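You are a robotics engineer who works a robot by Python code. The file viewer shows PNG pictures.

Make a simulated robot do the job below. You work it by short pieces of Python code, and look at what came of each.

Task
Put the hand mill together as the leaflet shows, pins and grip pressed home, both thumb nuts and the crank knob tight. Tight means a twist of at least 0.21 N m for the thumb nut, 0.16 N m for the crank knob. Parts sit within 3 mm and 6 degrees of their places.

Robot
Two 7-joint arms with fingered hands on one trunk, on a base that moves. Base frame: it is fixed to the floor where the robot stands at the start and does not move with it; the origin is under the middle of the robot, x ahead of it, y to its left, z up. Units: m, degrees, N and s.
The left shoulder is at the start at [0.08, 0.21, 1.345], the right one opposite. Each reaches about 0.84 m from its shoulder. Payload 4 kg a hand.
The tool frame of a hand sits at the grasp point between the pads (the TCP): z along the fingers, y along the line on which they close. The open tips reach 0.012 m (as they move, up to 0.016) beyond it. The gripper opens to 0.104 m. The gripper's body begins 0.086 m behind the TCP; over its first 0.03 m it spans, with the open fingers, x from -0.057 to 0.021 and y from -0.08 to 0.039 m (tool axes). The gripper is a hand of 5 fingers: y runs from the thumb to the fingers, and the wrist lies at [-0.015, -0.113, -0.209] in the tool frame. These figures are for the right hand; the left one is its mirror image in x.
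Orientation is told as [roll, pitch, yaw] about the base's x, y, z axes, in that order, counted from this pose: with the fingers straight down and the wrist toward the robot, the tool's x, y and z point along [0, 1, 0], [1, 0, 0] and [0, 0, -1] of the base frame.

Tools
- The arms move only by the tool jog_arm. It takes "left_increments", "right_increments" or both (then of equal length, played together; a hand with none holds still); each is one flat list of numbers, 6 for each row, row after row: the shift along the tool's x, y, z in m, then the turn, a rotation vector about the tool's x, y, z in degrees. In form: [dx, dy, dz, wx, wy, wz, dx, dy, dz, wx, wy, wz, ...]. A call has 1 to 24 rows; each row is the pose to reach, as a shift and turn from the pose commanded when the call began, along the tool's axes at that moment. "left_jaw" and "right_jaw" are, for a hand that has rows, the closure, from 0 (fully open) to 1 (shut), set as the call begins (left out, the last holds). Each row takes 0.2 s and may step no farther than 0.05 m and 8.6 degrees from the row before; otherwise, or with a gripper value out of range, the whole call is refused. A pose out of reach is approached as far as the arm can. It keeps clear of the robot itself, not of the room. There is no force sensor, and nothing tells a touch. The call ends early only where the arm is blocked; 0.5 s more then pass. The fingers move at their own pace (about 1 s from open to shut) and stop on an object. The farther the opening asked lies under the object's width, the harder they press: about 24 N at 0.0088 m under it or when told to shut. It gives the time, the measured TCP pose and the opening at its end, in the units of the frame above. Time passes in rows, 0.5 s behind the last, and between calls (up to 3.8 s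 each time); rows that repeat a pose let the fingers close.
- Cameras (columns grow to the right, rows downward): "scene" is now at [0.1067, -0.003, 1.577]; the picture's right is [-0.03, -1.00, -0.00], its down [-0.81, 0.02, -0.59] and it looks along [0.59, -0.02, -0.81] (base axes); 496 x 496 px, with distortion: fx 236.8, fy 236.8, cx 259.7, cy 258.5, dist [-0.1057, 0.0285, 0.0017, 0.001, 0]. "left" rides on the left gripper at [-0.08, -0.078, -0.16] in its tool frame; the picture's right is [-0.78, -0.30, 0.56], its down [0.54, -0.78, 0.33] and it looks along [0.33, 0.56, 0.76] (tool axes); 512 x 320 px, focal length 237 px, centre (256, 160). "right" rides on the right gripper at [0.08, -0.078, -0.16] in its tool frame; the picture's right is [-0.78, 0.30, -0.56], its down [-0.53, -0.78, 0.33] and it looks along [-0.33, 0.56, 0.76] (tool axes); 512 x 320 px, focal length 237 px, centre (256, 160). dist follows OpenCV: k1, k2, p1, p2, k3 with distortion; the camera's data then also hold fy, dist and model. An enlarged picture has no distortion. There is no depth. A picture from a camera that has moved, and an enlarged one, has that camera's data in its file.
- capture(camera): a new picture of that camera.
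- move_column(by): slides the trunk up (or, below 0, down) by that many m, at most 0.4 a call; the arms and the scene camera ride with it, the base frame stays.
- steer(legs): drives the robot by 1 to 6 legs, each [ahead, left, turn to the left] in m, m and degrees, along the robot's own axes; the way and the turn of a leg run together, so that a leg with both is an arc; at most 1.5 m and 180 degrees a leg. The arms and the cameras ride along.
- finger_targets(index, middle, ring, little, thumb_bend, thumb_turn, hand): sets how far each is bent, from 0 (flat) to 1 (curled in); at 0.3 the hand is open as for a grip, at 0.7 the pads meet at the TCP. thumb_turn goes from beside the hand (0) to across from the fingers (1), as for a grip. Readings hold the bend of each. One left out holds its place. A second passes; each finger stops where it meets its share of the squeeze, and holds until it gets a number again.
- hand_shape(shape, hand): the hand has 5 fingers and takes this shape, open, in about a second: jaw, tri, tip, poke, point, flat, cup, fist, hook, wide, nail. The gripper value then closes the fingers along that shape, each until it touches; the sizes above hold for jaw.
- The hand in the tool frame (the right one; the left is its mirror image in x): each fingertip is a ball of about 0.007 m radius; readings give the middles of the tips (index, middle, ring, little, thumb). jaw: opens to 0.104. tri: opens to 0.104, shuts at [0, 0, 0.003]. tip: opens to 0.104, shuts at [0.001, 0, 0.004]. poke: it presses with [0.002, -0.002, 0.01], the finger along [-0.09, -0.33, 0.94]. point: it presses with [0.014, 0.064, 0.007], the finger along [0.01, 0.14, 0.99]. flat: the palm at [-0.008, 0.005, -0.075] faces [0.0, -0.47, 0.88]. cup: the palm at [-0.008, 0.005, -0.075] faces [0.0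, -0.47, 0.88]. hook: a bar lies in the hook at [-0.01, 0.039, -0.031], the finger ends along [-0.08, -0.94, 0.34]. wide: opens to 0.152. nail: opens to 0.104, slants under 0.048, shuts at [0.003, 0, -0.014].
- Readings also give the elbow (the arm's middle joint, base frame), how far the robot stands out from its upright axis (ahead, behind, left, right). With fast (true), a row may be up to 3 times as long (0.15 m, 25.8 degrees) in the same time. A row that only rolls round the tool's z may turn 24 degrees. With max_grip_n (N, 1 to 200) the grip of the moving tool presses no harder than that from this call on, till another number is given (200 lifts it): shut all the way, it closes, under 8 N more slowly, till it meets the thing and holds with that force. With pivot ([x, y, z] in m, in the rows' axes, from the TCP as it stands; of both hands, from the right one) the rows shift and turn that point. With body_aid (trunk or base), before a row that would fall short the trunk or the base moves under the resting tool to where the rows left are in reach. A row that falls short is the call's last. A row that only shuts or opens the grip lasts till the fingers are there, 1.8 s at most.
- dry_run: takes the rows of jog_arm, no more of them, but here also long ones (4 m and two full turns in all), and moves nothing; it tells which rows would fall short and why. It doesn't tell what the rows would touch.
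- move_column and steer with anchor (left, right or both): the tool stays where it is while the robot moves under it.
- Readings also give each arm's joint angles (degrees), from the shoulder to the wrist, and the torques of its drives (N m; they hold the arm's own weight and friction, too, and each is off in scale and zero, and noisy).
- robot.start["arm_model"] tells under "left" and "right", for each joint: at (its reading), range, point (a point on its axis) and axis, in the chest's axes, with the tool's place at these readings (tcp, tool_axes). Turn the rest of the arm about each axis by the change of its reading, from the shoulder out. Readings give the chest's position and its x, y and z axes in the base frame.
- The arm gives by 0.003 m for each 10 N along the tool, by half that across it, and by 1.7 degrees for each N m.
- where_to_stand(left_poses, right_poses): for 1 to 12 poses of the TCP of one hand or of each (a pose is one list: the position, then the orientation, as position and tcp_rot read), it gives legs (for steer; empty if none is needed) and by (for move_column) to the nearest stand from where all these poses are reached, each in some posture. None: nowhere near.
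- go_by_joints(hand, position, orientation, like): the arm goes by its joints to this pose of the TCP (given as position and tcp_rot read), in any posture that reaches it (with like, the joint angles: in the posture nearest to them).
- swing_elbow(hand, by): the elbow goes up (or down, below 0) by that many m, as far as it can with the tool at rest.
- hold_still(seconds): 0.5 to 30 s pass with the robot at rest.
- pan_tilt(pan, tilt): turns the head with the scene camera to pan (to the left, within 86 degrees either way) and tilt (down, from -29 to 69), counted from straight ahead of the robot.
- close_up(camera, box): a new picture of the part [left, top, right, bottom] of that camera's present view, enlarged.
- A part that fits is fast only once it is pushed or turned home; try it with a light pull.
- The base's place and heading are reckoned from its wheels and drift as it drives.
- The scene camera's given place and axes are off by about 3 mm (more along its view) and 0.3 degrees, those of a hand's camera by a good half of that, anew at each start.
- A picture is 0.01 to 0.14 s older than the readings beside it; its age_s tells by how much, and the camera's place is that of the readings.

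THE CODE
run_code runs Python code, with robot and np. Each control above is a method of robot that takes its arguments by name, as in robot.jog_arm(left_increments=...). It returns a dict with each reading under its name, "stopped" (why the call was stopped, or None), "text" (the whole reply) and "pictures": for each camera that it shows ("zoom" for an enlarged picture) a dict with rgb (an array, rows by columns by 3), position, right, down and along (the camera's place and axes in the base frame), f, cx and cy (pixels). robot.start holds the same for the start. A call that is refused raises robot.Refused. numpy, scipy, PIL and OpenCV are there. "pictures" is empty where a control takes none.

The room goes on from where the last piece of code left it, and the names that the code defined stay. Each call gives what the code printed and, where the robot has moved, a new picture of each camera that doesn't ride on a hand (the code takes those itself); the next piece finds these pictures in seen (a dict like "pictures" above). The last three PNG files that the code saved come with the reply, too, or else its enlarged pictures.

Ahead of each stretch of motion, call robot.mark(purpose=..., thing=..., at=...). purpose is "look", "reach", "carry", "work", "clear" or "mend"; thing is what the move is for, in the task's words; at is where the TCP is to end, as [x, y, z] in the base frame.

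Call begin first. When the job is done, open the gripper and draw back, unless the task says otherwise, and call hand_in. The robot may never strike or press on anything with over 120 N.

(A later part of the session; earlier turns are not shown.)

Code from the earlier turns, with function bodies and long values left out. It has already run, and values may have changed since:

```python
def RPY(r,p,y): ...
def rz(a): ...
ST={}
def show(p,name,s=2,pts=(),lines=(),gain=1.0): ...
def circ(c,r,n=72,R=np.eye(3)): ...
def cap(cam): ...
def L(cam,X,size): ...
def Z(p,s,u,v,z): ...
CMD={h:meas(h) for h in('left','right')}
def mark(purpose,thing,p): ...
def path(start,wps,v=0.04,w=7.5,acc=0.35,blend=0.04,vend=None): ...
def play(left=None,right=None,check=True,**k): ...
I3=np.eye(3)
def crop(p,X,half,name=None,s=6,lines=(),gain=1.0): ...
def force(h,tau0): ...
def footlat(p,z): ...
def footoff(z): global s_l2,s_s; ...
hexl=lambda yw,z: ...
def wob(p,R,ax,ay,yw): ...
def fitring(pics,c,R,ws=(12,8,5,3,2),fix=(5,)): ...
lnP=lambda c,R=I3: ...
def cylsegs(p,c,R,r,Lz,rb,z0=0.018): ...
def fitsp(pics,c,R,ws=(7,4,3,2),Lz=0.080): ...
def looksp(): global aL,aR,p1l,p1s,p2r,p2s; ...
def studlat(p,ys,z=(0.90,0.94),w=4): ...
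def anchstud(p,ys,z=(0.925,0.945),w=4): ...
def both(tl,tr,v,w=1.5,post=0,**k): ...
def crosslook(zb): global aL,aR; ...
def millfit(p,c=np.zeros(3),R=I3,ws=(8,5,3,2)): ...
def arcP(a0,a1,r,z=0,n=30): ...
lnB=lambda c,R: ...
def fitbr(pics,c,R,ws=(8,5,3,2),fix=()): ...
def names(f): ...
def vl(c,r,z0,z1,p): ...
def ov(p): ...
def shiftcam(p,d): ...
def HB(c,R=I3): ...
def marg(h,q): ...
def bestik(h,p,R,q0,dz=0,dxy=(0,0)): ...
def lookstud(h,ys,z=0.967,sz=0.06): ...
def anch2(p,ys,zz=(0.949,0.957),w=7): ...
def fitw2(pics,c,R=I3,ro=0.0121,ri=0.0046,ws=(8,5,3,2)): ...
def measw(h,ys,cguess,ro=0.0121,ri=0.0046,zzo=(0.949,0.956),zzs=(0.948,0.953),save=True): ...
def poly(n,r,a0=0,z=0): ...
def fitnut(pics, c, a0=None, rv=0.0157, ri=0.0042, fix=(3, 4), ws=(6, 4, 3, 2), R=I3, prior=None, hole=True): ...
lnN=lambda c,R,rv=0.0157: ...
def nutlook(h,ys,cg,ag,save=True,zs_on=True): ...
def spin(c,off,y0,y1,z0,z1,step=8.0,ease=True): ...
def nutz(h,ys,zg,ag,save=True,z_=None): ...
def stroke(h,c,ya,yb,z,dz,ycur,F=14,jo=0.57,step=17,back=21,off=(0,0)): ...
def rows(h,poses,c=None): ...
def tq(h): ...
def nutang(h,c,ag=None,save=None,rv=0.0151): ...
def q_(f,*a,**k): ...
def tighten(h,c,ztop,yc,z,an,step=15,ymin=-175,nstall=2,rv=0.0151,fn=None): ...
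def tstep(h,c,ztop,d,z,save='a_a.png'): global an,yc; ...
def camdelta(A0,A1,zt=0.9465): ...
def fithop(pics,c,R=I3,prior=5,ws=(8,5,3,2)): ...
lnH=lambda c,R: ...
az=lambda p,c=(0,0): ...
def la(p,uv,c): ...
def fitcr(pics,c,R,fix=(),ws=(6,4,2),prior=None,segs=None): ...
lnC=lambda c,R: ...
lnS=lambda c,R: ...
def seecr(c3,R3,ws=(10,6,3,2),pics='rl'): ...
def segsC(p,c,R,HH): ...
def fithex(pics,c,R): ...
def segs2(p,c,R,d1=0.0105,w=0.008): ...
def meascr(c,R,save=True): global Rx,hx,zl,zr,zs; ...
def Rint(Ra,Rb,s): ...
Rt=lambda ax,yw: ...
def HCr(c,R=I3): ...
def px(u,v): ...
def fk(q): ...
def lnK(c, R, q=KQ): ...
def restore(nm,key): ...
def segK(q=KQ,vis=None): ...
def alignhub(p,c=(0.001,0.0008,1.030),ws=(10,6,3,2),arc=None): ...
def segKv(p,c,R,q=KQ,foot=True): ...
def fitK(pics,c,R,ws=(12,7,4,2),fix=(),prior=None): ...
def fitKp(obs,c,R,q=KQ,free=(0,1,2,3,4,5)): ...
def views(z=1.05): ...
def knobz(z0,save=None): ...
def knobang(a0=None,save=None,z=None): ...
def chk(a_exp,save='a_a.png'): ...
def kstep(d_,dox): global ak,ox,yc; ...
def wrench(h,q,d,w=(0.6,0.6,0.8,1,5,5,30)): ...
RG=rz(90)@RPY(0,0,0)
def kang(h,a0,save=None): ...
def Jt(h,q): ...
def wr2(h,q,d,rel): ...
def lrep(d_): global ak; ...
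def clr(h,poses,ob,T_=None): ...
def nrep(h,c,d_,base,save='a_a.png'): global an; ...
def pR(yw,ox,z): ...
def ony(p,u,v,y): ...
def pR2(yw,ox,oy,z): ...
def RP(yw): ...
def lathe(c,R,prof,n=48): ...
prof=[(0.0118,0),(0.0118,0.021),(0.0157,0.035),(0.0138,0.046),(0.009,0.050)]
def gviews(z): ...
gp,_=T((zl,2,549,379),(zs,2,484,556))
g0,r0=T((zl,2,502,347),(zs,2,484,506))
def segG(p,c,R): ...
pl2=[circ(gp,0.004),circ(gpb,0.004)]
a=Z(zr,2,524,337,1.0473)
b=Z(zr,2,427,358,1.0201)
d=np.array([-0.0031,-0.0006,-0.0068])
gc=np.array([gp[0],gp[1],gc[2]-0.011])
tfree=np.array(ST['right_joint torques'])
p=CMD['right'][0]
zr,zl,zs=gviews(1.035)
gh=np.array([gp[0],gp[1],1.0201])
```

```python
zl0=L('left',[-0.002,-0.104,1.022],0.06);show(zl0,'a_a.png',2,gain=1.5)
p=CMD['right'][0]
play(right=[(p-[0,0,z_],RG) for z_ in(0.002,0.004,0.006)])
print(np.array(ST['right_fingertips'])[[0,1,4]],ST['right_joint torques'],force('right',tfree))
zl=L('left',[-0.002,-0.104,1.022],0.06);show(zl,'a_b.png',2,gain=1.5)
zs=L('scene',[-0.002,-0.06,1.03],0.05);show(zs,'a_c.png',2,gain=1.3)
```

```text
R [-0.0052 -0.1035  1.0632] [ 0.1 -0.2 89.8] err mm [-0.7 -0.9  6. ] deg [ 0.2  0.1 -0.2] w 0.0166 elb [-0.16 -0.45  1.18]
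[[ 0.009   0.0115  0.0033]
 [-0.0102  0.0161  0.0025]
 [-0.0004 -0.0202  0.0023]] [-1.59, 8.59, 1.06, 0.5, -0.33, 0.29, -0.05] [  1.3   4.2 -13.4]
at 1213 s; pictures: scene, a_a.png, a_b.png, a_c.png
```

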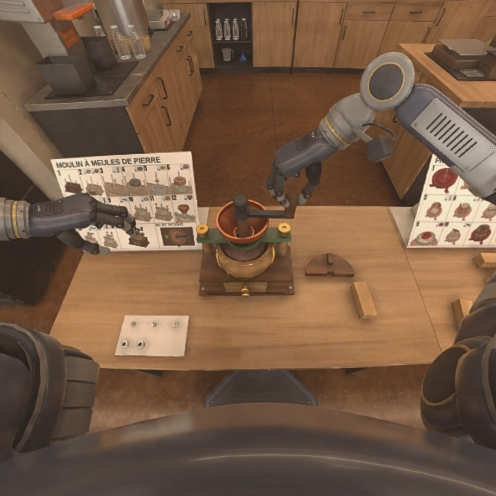

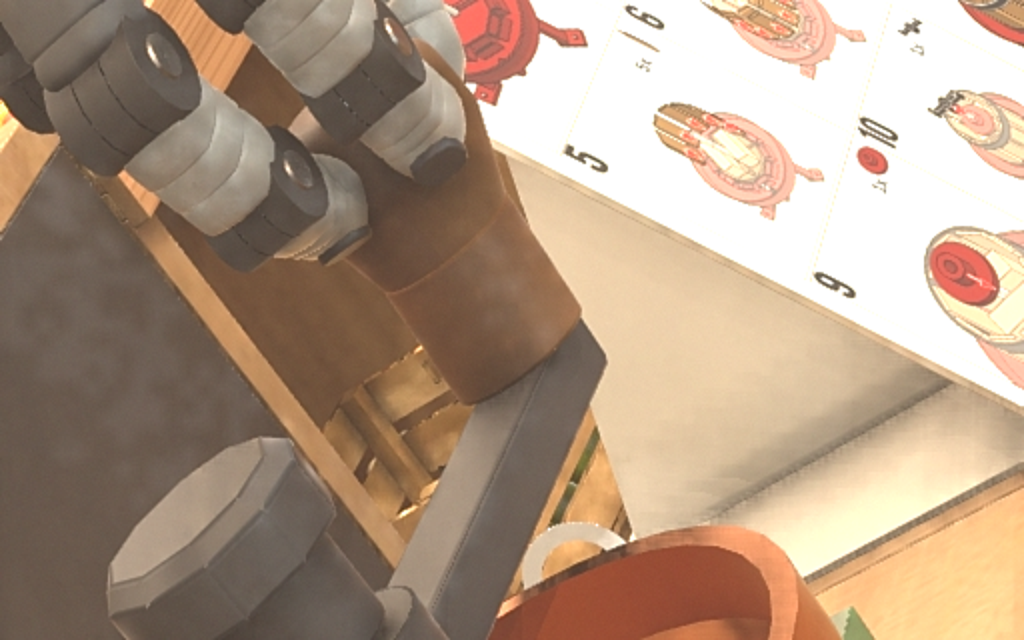

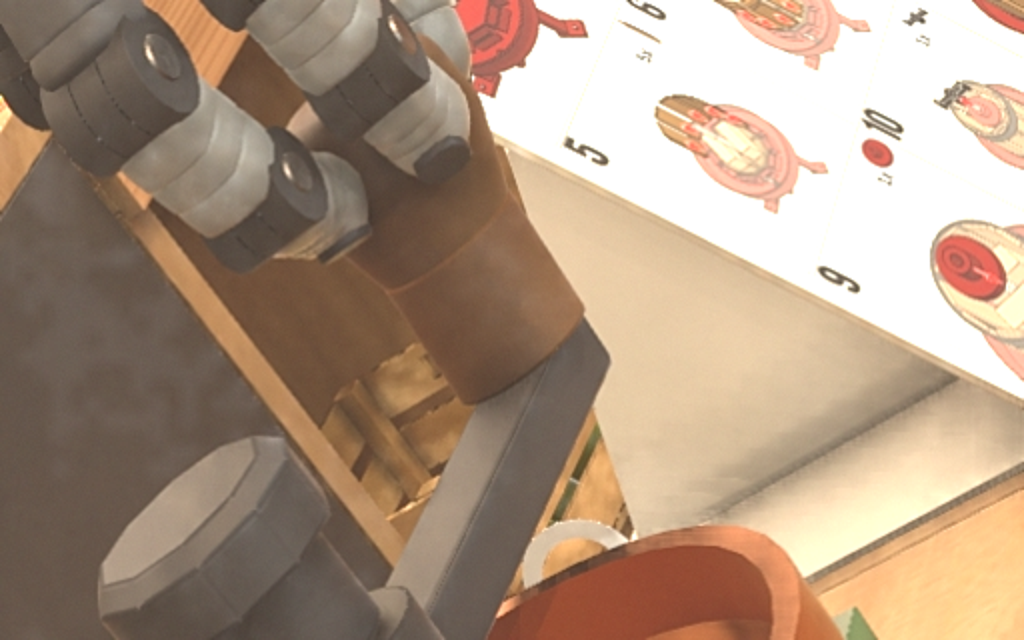

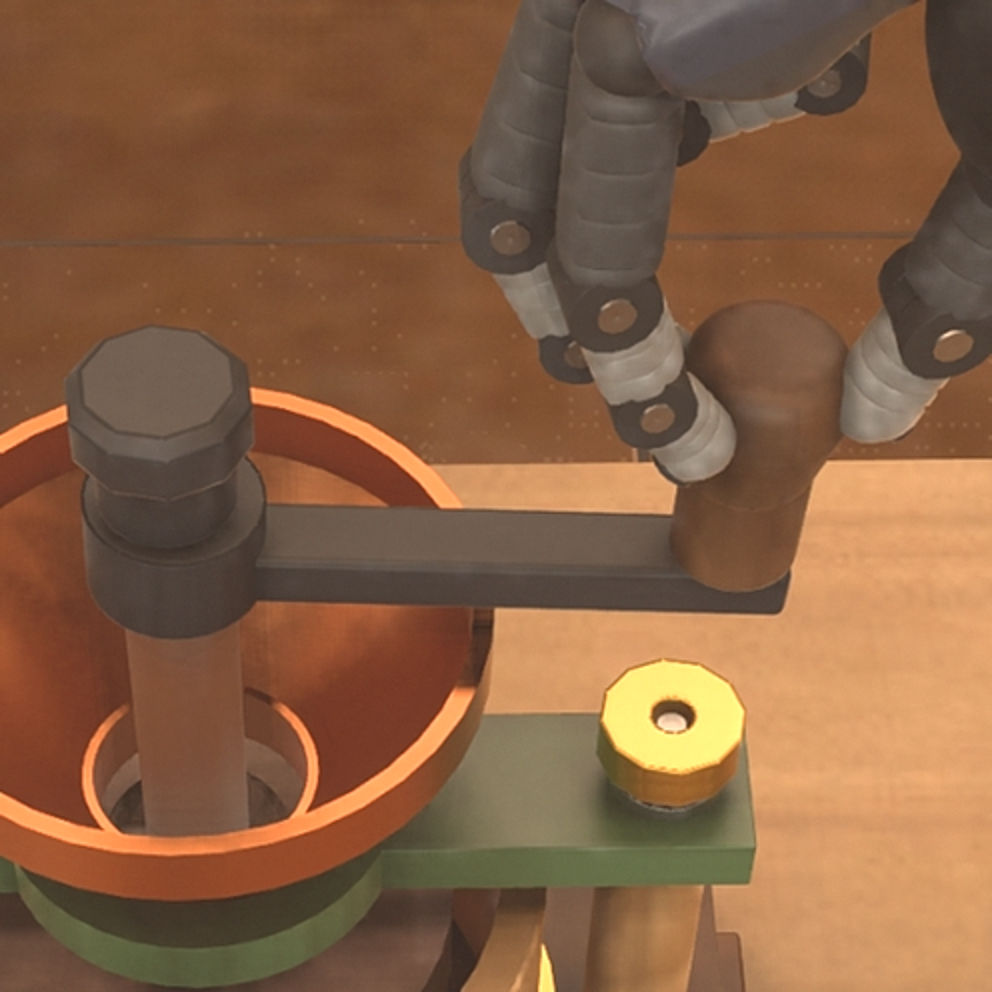

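```python
p=CMD['right'][0]
play(right=[(p+[0,0,z_],RG) for z_ in(0.003,0.007,0.010,0.0115)])
print(np.array(ST['right_fingertips'])[[0,1,4]],ST['right_joint torques'],force('right',tfree))
zl=L('left',[-0.002,-0.104,1.022],0.06);show(zl,'a_b.png',2,gain=1.5)
zs=L('scene',[-0.002,-0.06,1.03],0.05);show(zs,'a_c.png',2,gain=1.3)
```

```text
R [-0.0039 -0.1013  1.0688] [ 0.3  0.1 89.8] err mm [0.6 1.3 0.1] deg [-0.1  0.3 -0.2] w 0.0164 elb [-0.15 -0.45  1.19]
[[ 0.0093  0.0127  0.004 ]
 [-0.008   0.0175  0.0043]
 [ 0.0013 -0.0192  0.0029]] [0.82, 12.73, 4.51, -0.52, 0.64, 0.44, -0.01] [-0.2 -1.7  1.8]
at 1215 s; pictures: scene, a_b.png, a_c.png
```

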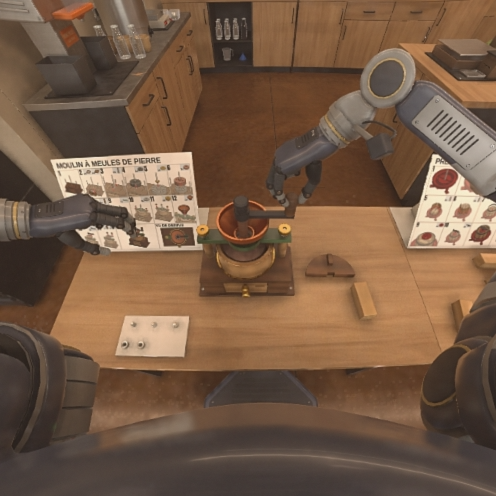

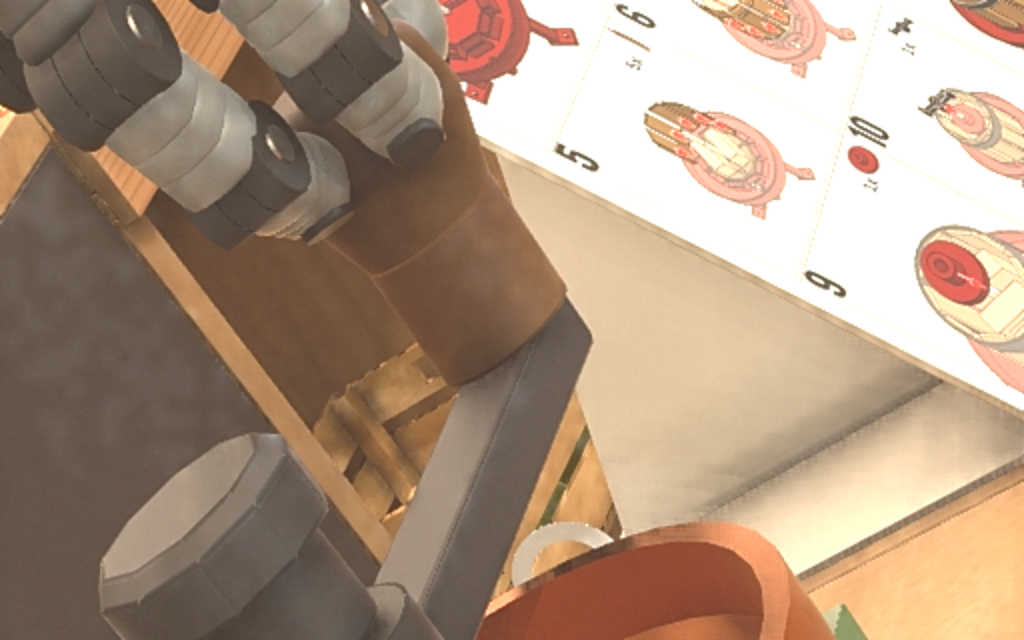

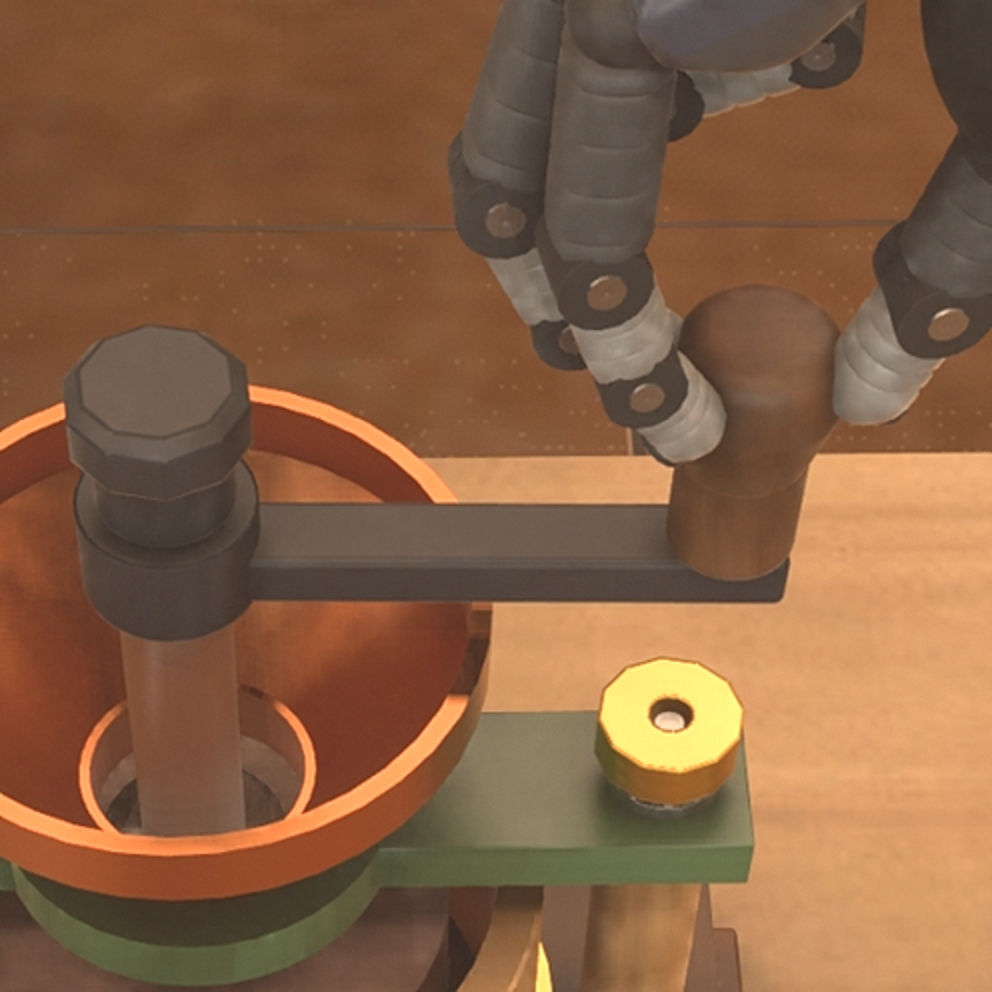

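```python
p1=CMD['right'][0]
play(right=[(p1+[0,0,z_],RG) for z_ in(0.0015,0.003)])
print(np.array(ST['right_fingertips'])[[0,1,4]],ST['right_joint torques'],force('right',tfree))
zl=L('left',[-0.002,-0.104,1.022],0.06);show(zl,'a_b.png',2,gain=1.5)
zs=L('scene',[-0.002,-0.06,1.03],0.05);show(zs,'a_c.png',2,gain=1.3)
```

```text
R [-0.0045 -0.1036  1.0719] [ 0.3  0.2 89.8] err mm [-0.  -1.   0.2] deg [-0.2  0.3 -0.2] w 0.0178 elb [-0.15 -0.45  1.19]
[[ 0.0089  0.0121  0.0044]
 [-0.0093  0.0167  0.004 ]
 [ 0.0013 -0.0192  0.0029]] [1.19, 12.44, 4.76, -0.62, 0.53, 0.58, -0.02] [ 0.4 -1.7  2. ]
at 1215 s; pictures: scene, a_b.png, a_c.png
```

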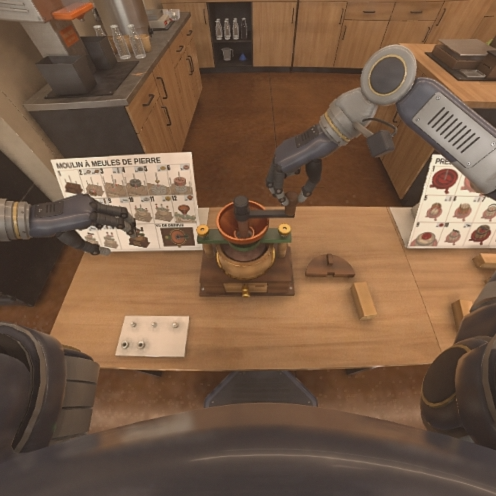

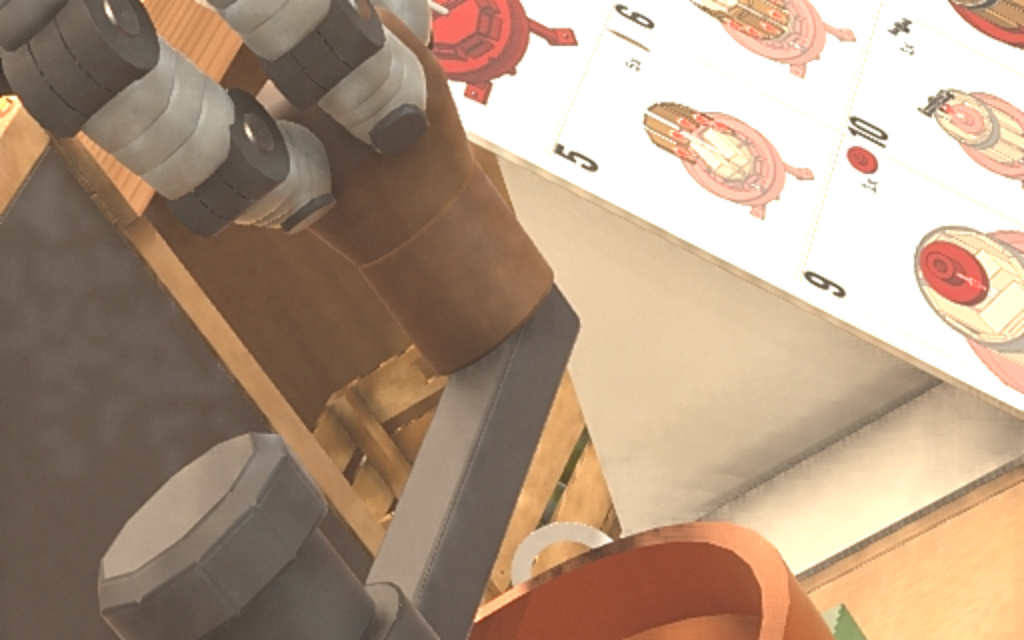

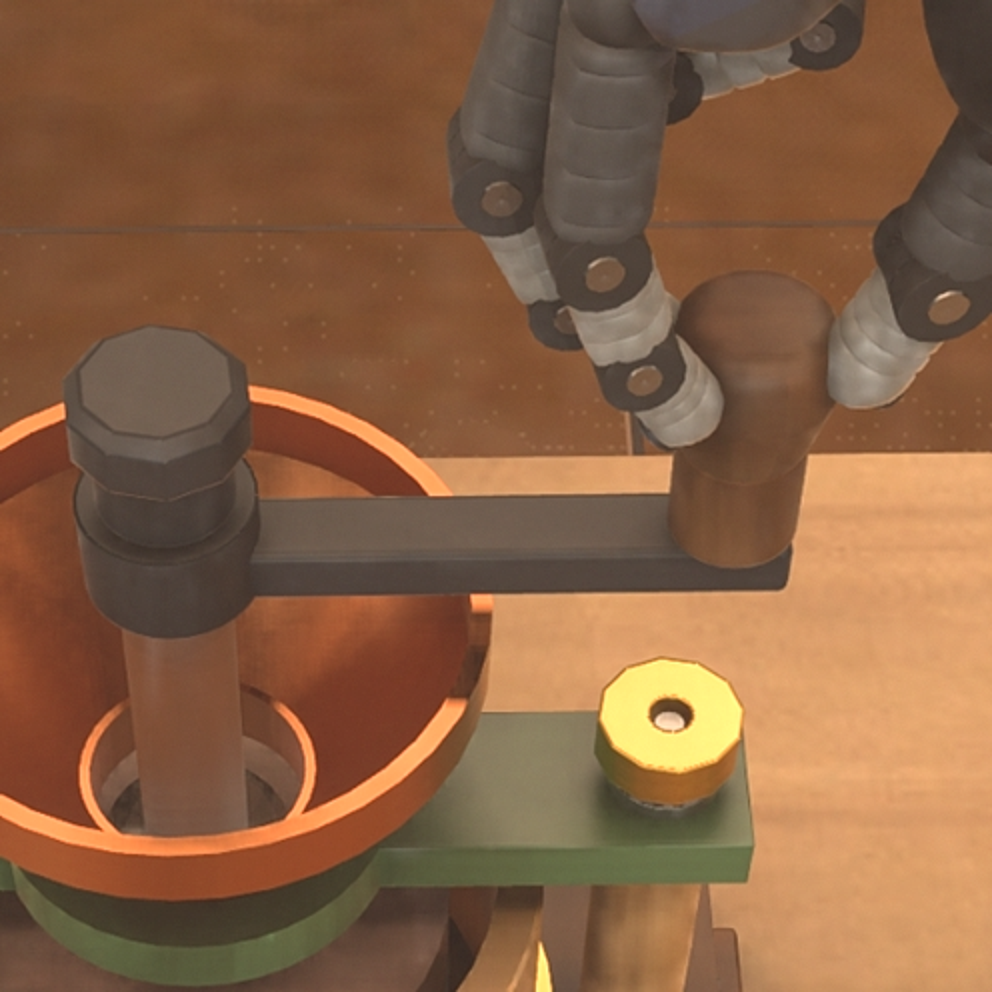

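```python
p2=CMD['right'][0].copy();p2[2]=1.0540
p1=CMD['right'][0]
play(right=[(p1+(p2-p1)*f_,RG) for f_ in(0.15,0.4,0.62,0.8,0.93,1.0)])
print(np.array(ST['right_fingertips'])[[0,1,4]],ST['right_joint torques'],force('right',tfree))
zl=L('left',[-0.002,-0.104,1.02],0.04)
crop(zl,[-0.002,-0.104,1.022],90,'a_b.png',s=6,gain=1.7)
zs=L('scene',[-0.002,-0.104,1.025],0.03);crop(zs,[-0.002,-0.104,1.025],100,'a_c.png',s=5,gain=1.5)
zr=L('right',[-0.002,-0.104,1.025],0.05);show(zr,'a_a.png',2,gain=1.5)
```

```text
R [-0.0037 -0.1045  1.0643] [ 0.  -0.1 89.9] err mm [ 0.8 -1.9 10.3] deg [ 0.1 -0.  -0.1] w 0.0178 elb [-0.16 -0.45  1.18]
[[ 0.0081  0.0098  0.0021]
 [-0.0117  0.0163  0.0033]
 [ 0.0002 -0.0204  0.0036]] [-2.9, 7.8, 0.09, 0.81, -0.36, 0.15, -0.04] [  0.8   6.1 -17.1]
crop origin 988 380 scale 6
crop origin 725 767 scale 5
at 1217 s; pictures: scene, a_b.png, a_c.png, a_a.png
```

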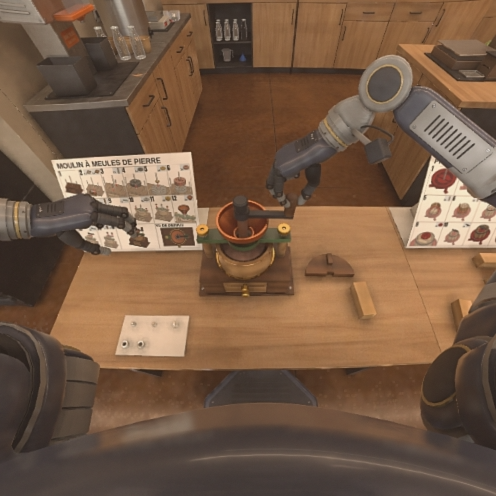

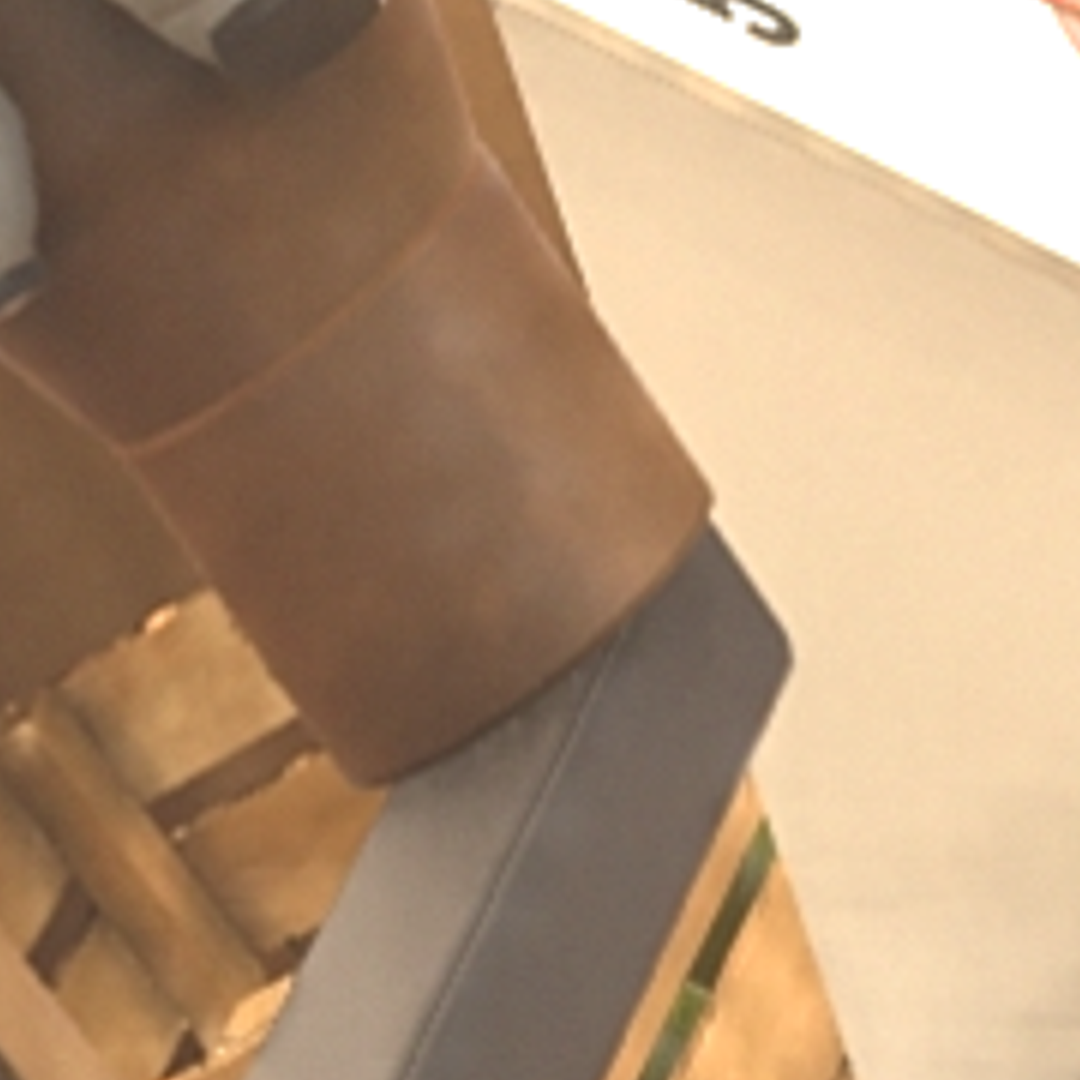

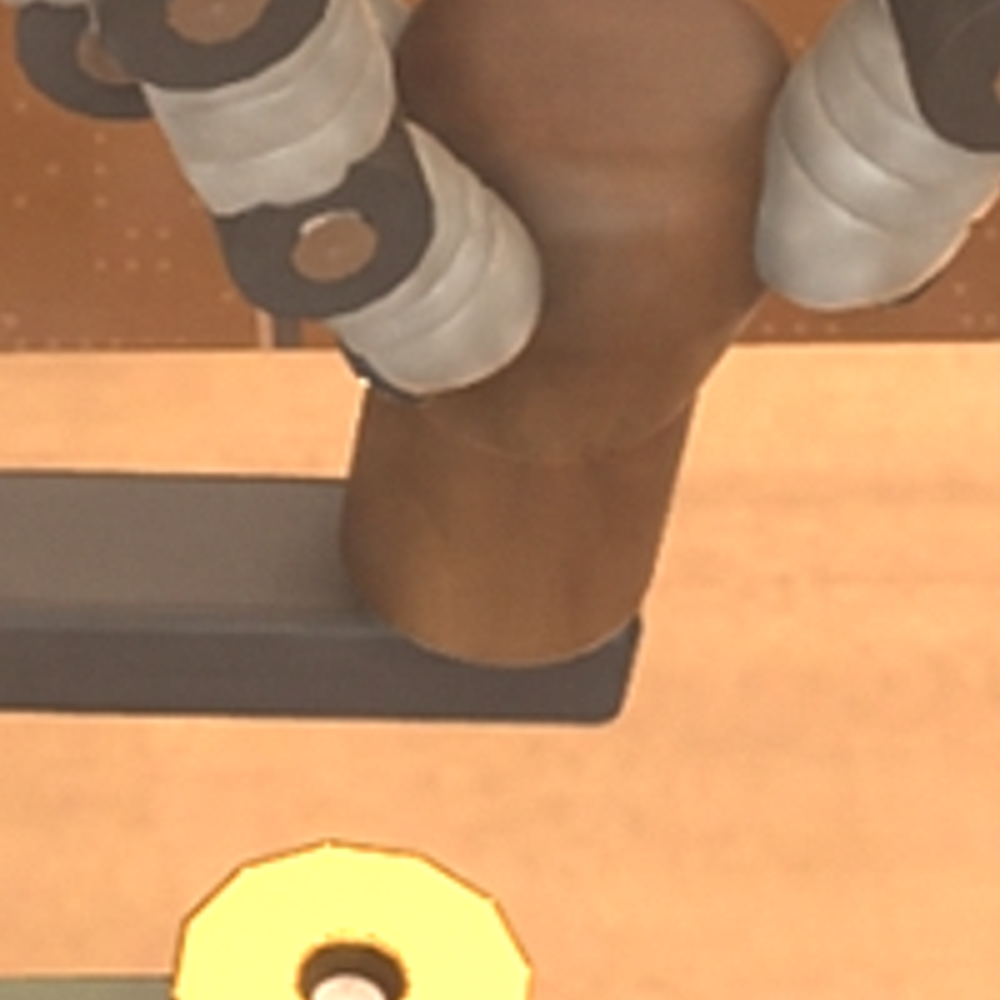

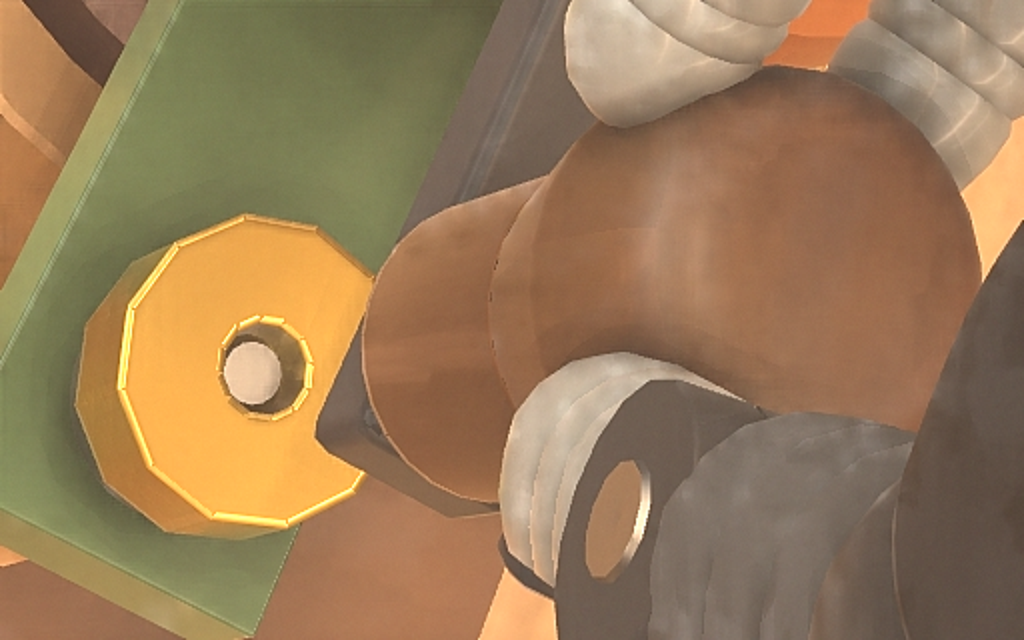

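```python
p=CMD['right'][0].copy();pn=p.copy();pn[2]=1.0625
pE=np.array([-0.09,-0.30,1.08]);RE=rz(65)@RPY(0,-15,0)
mark('clear','grip',pE)
play(right=[(p+(pn-p)*0.5,RG),(pn,RG)],quiet=True)
ps=[(pn,RG)]+path((pn,RG),[(pn+[0,0,0.04],RG),([-0.04,-0.2,1.11],rz(78)@RPY(0,-6,0)),(pE,RE)],0.033,7.5,blend=0.02)
play(right=ps,rj=0.3)
zl=L('left',[0,-0.04,1.0],0.2);show(zl,'a_a.png',2,gain=1.1)
zr=L('right',[0,-0.03,0.98],0.25);show(zr,'a_b.png',2,gain=1.1)
zs=L('scene',[0,0,0.92],0.14);show(zs,'a_c.png',2,gain=1.2)
```

```text
R [-0.0878 -0.3013  1.0805] [  0.4 -15.2  65.2] err mm [ 2.2 -1.3  0.5] deg [0.3 0.3 0.3] w 0.0698 elb [-0.39 -0.54  1.09]
at 1222 s; pictures: scene, a_a.png, a_b.png, a_c.png
```

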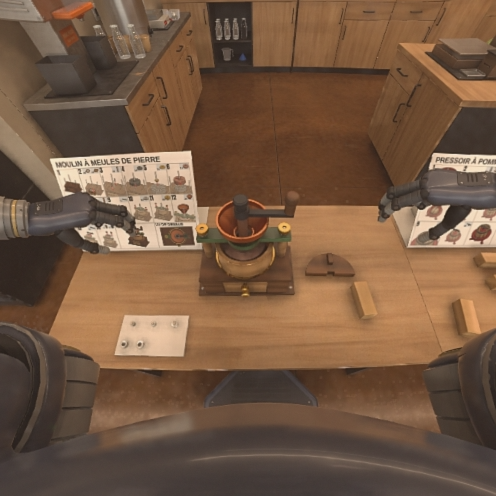

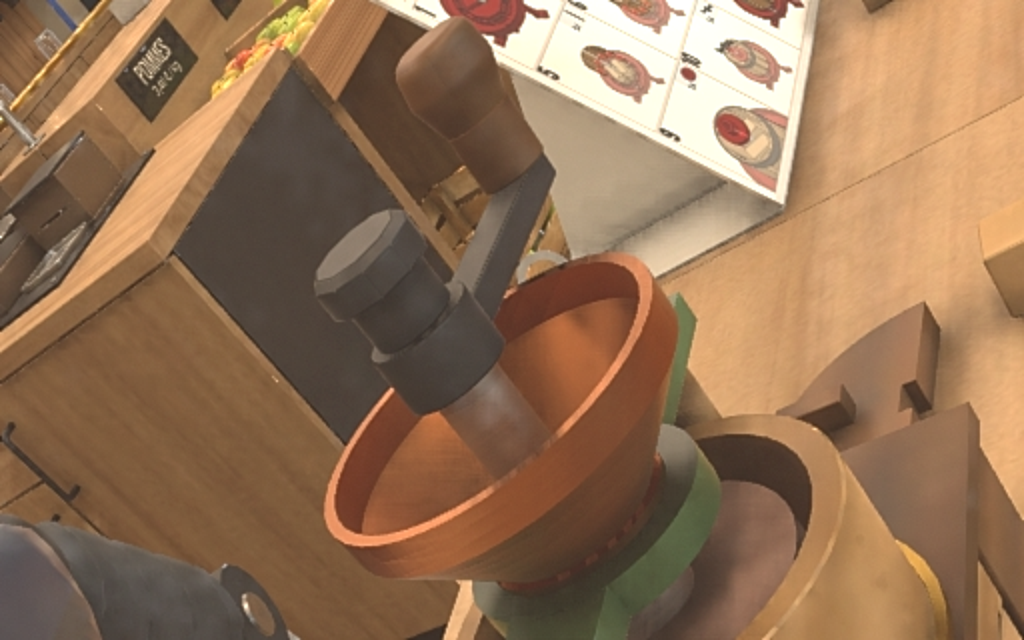

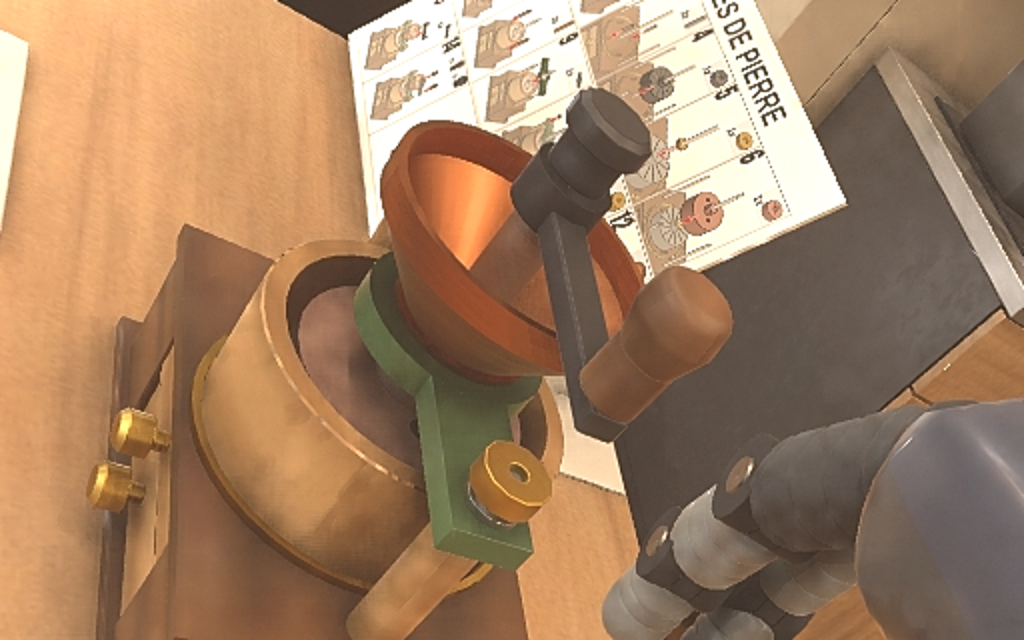

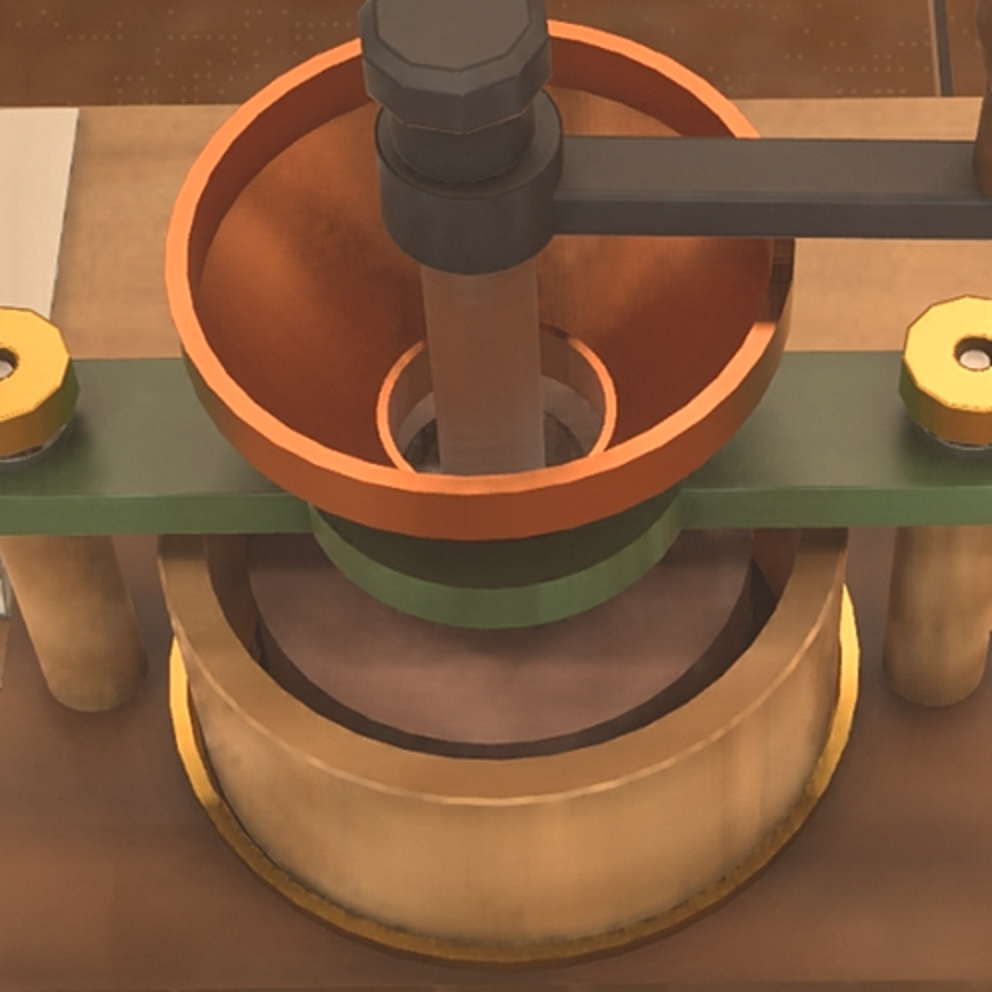

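```python
gh=np.array([-0.001,-0.104,1.020])
arm=[[[x_,-0.017,z_],[x_,-0.1143,z_]] for x_ in(-0.008,0.008) for z_ in(1.010,1.020)]
ln=lathe(np.array([0,-0.104,1.020]),I3,prof)+[np.array(a_) for a_ in arm]+[circ([0,0,1.030],0.0165),circ([0,0,1.010],0.017),circ([0,0,1.0],0.06)]
zr=L('right',[0,-0.06,1.03],0.11);show(zr,'a_a.png',2,gain=1.2,lines=ln)
zs=L('scene',[0,-0.05,1.03],0.06);show(zs,'a_b.png',2,gain=1.2,lines=ln)
zl=L('left',[0,-0.05,1.03],0.10);show(zl,'a_c.png',2,gain=1.2,lines=ln)
```

```text
at 1222 s; pictures: a_a.png, a_b.png, a_c.png
```

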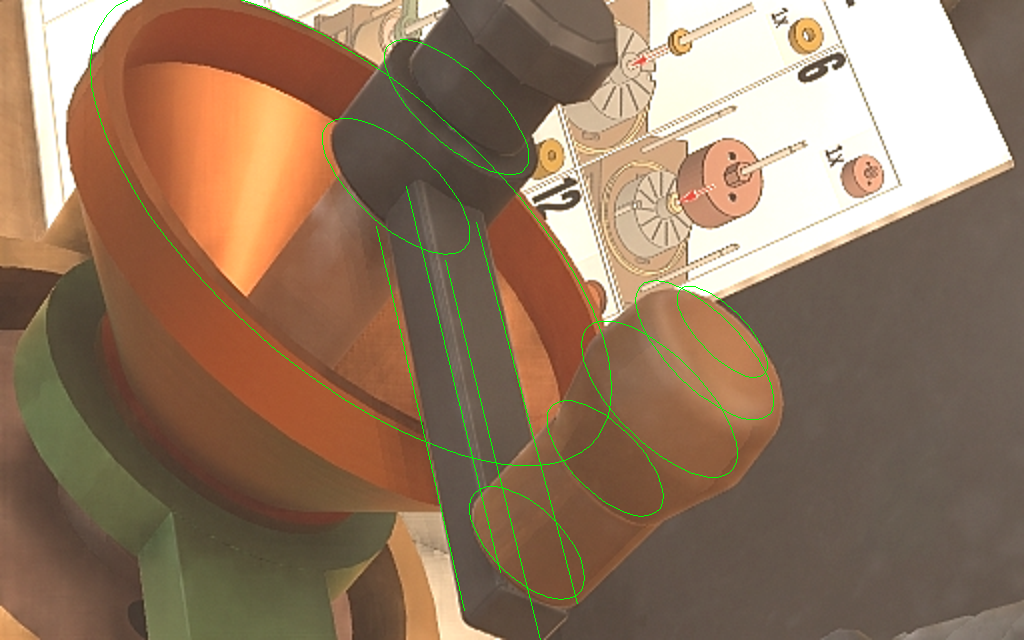

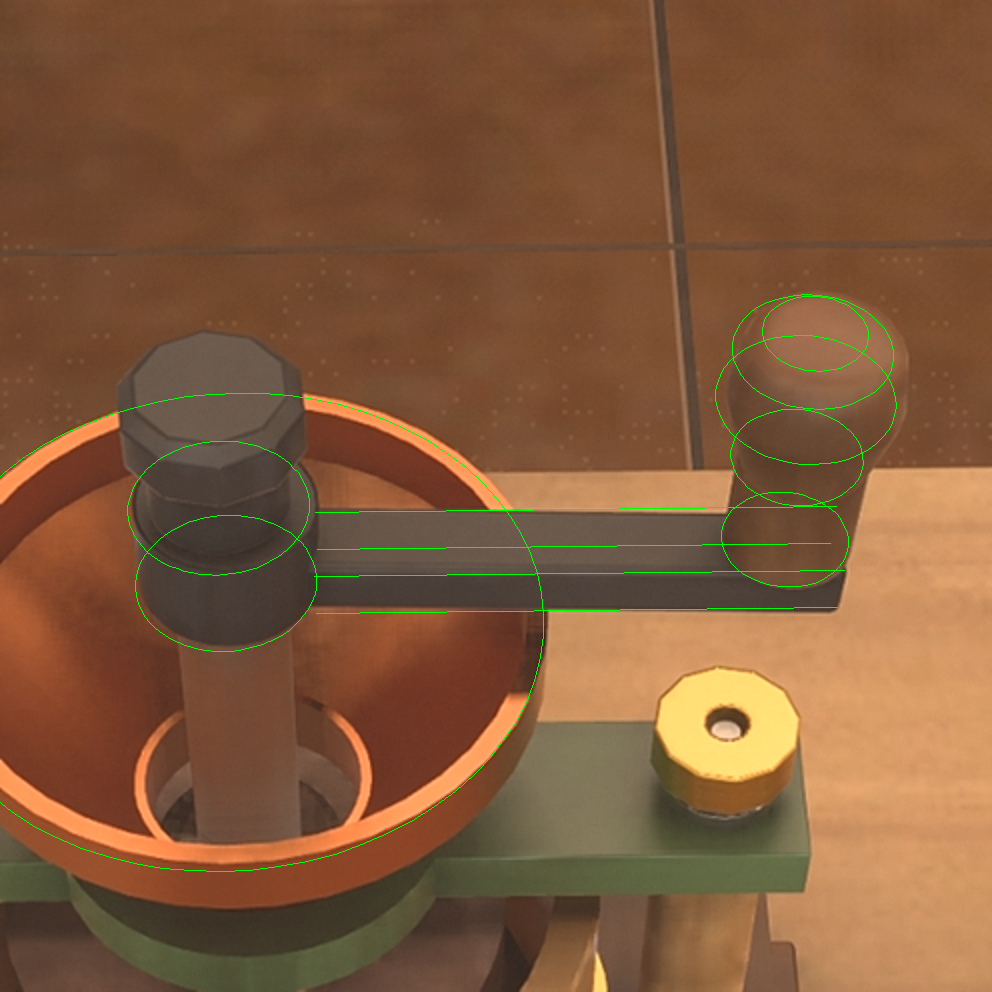

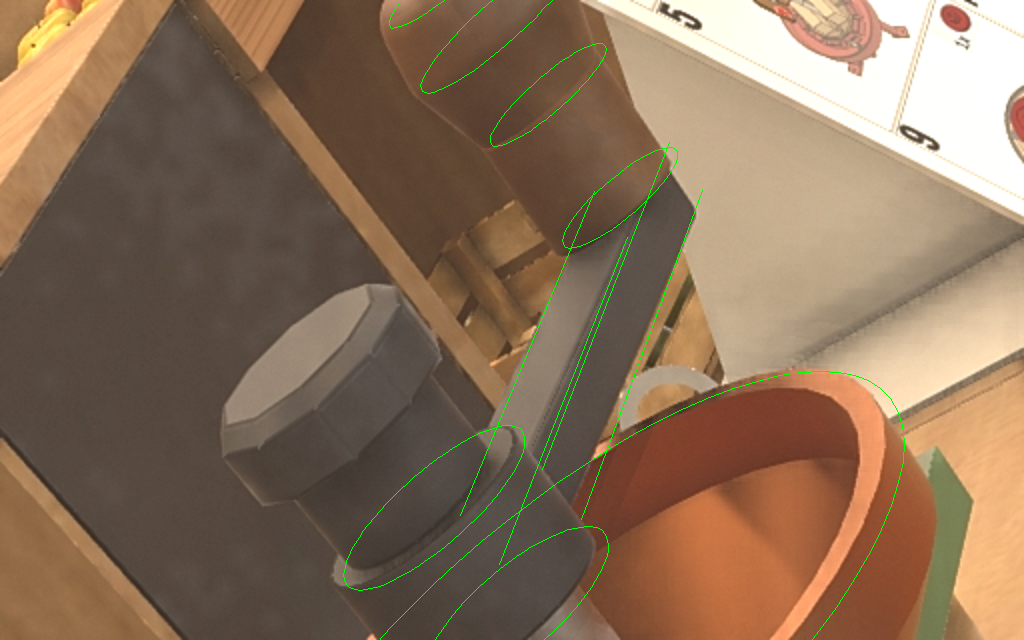

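```python
zr=L('right',[-0.08,0,0.81],0.16);show(zr,'a_a.png',2,gain=1.1)
zl=L('left',[-0.06,0,0.83],0.2);show(zl,'a_b.png',2,gain=1.1)
show(cap('scene'),'a_c.png',2)
```

```text
at 1222 s; pictures: a_a.png, a_b.png, a_c.png
```

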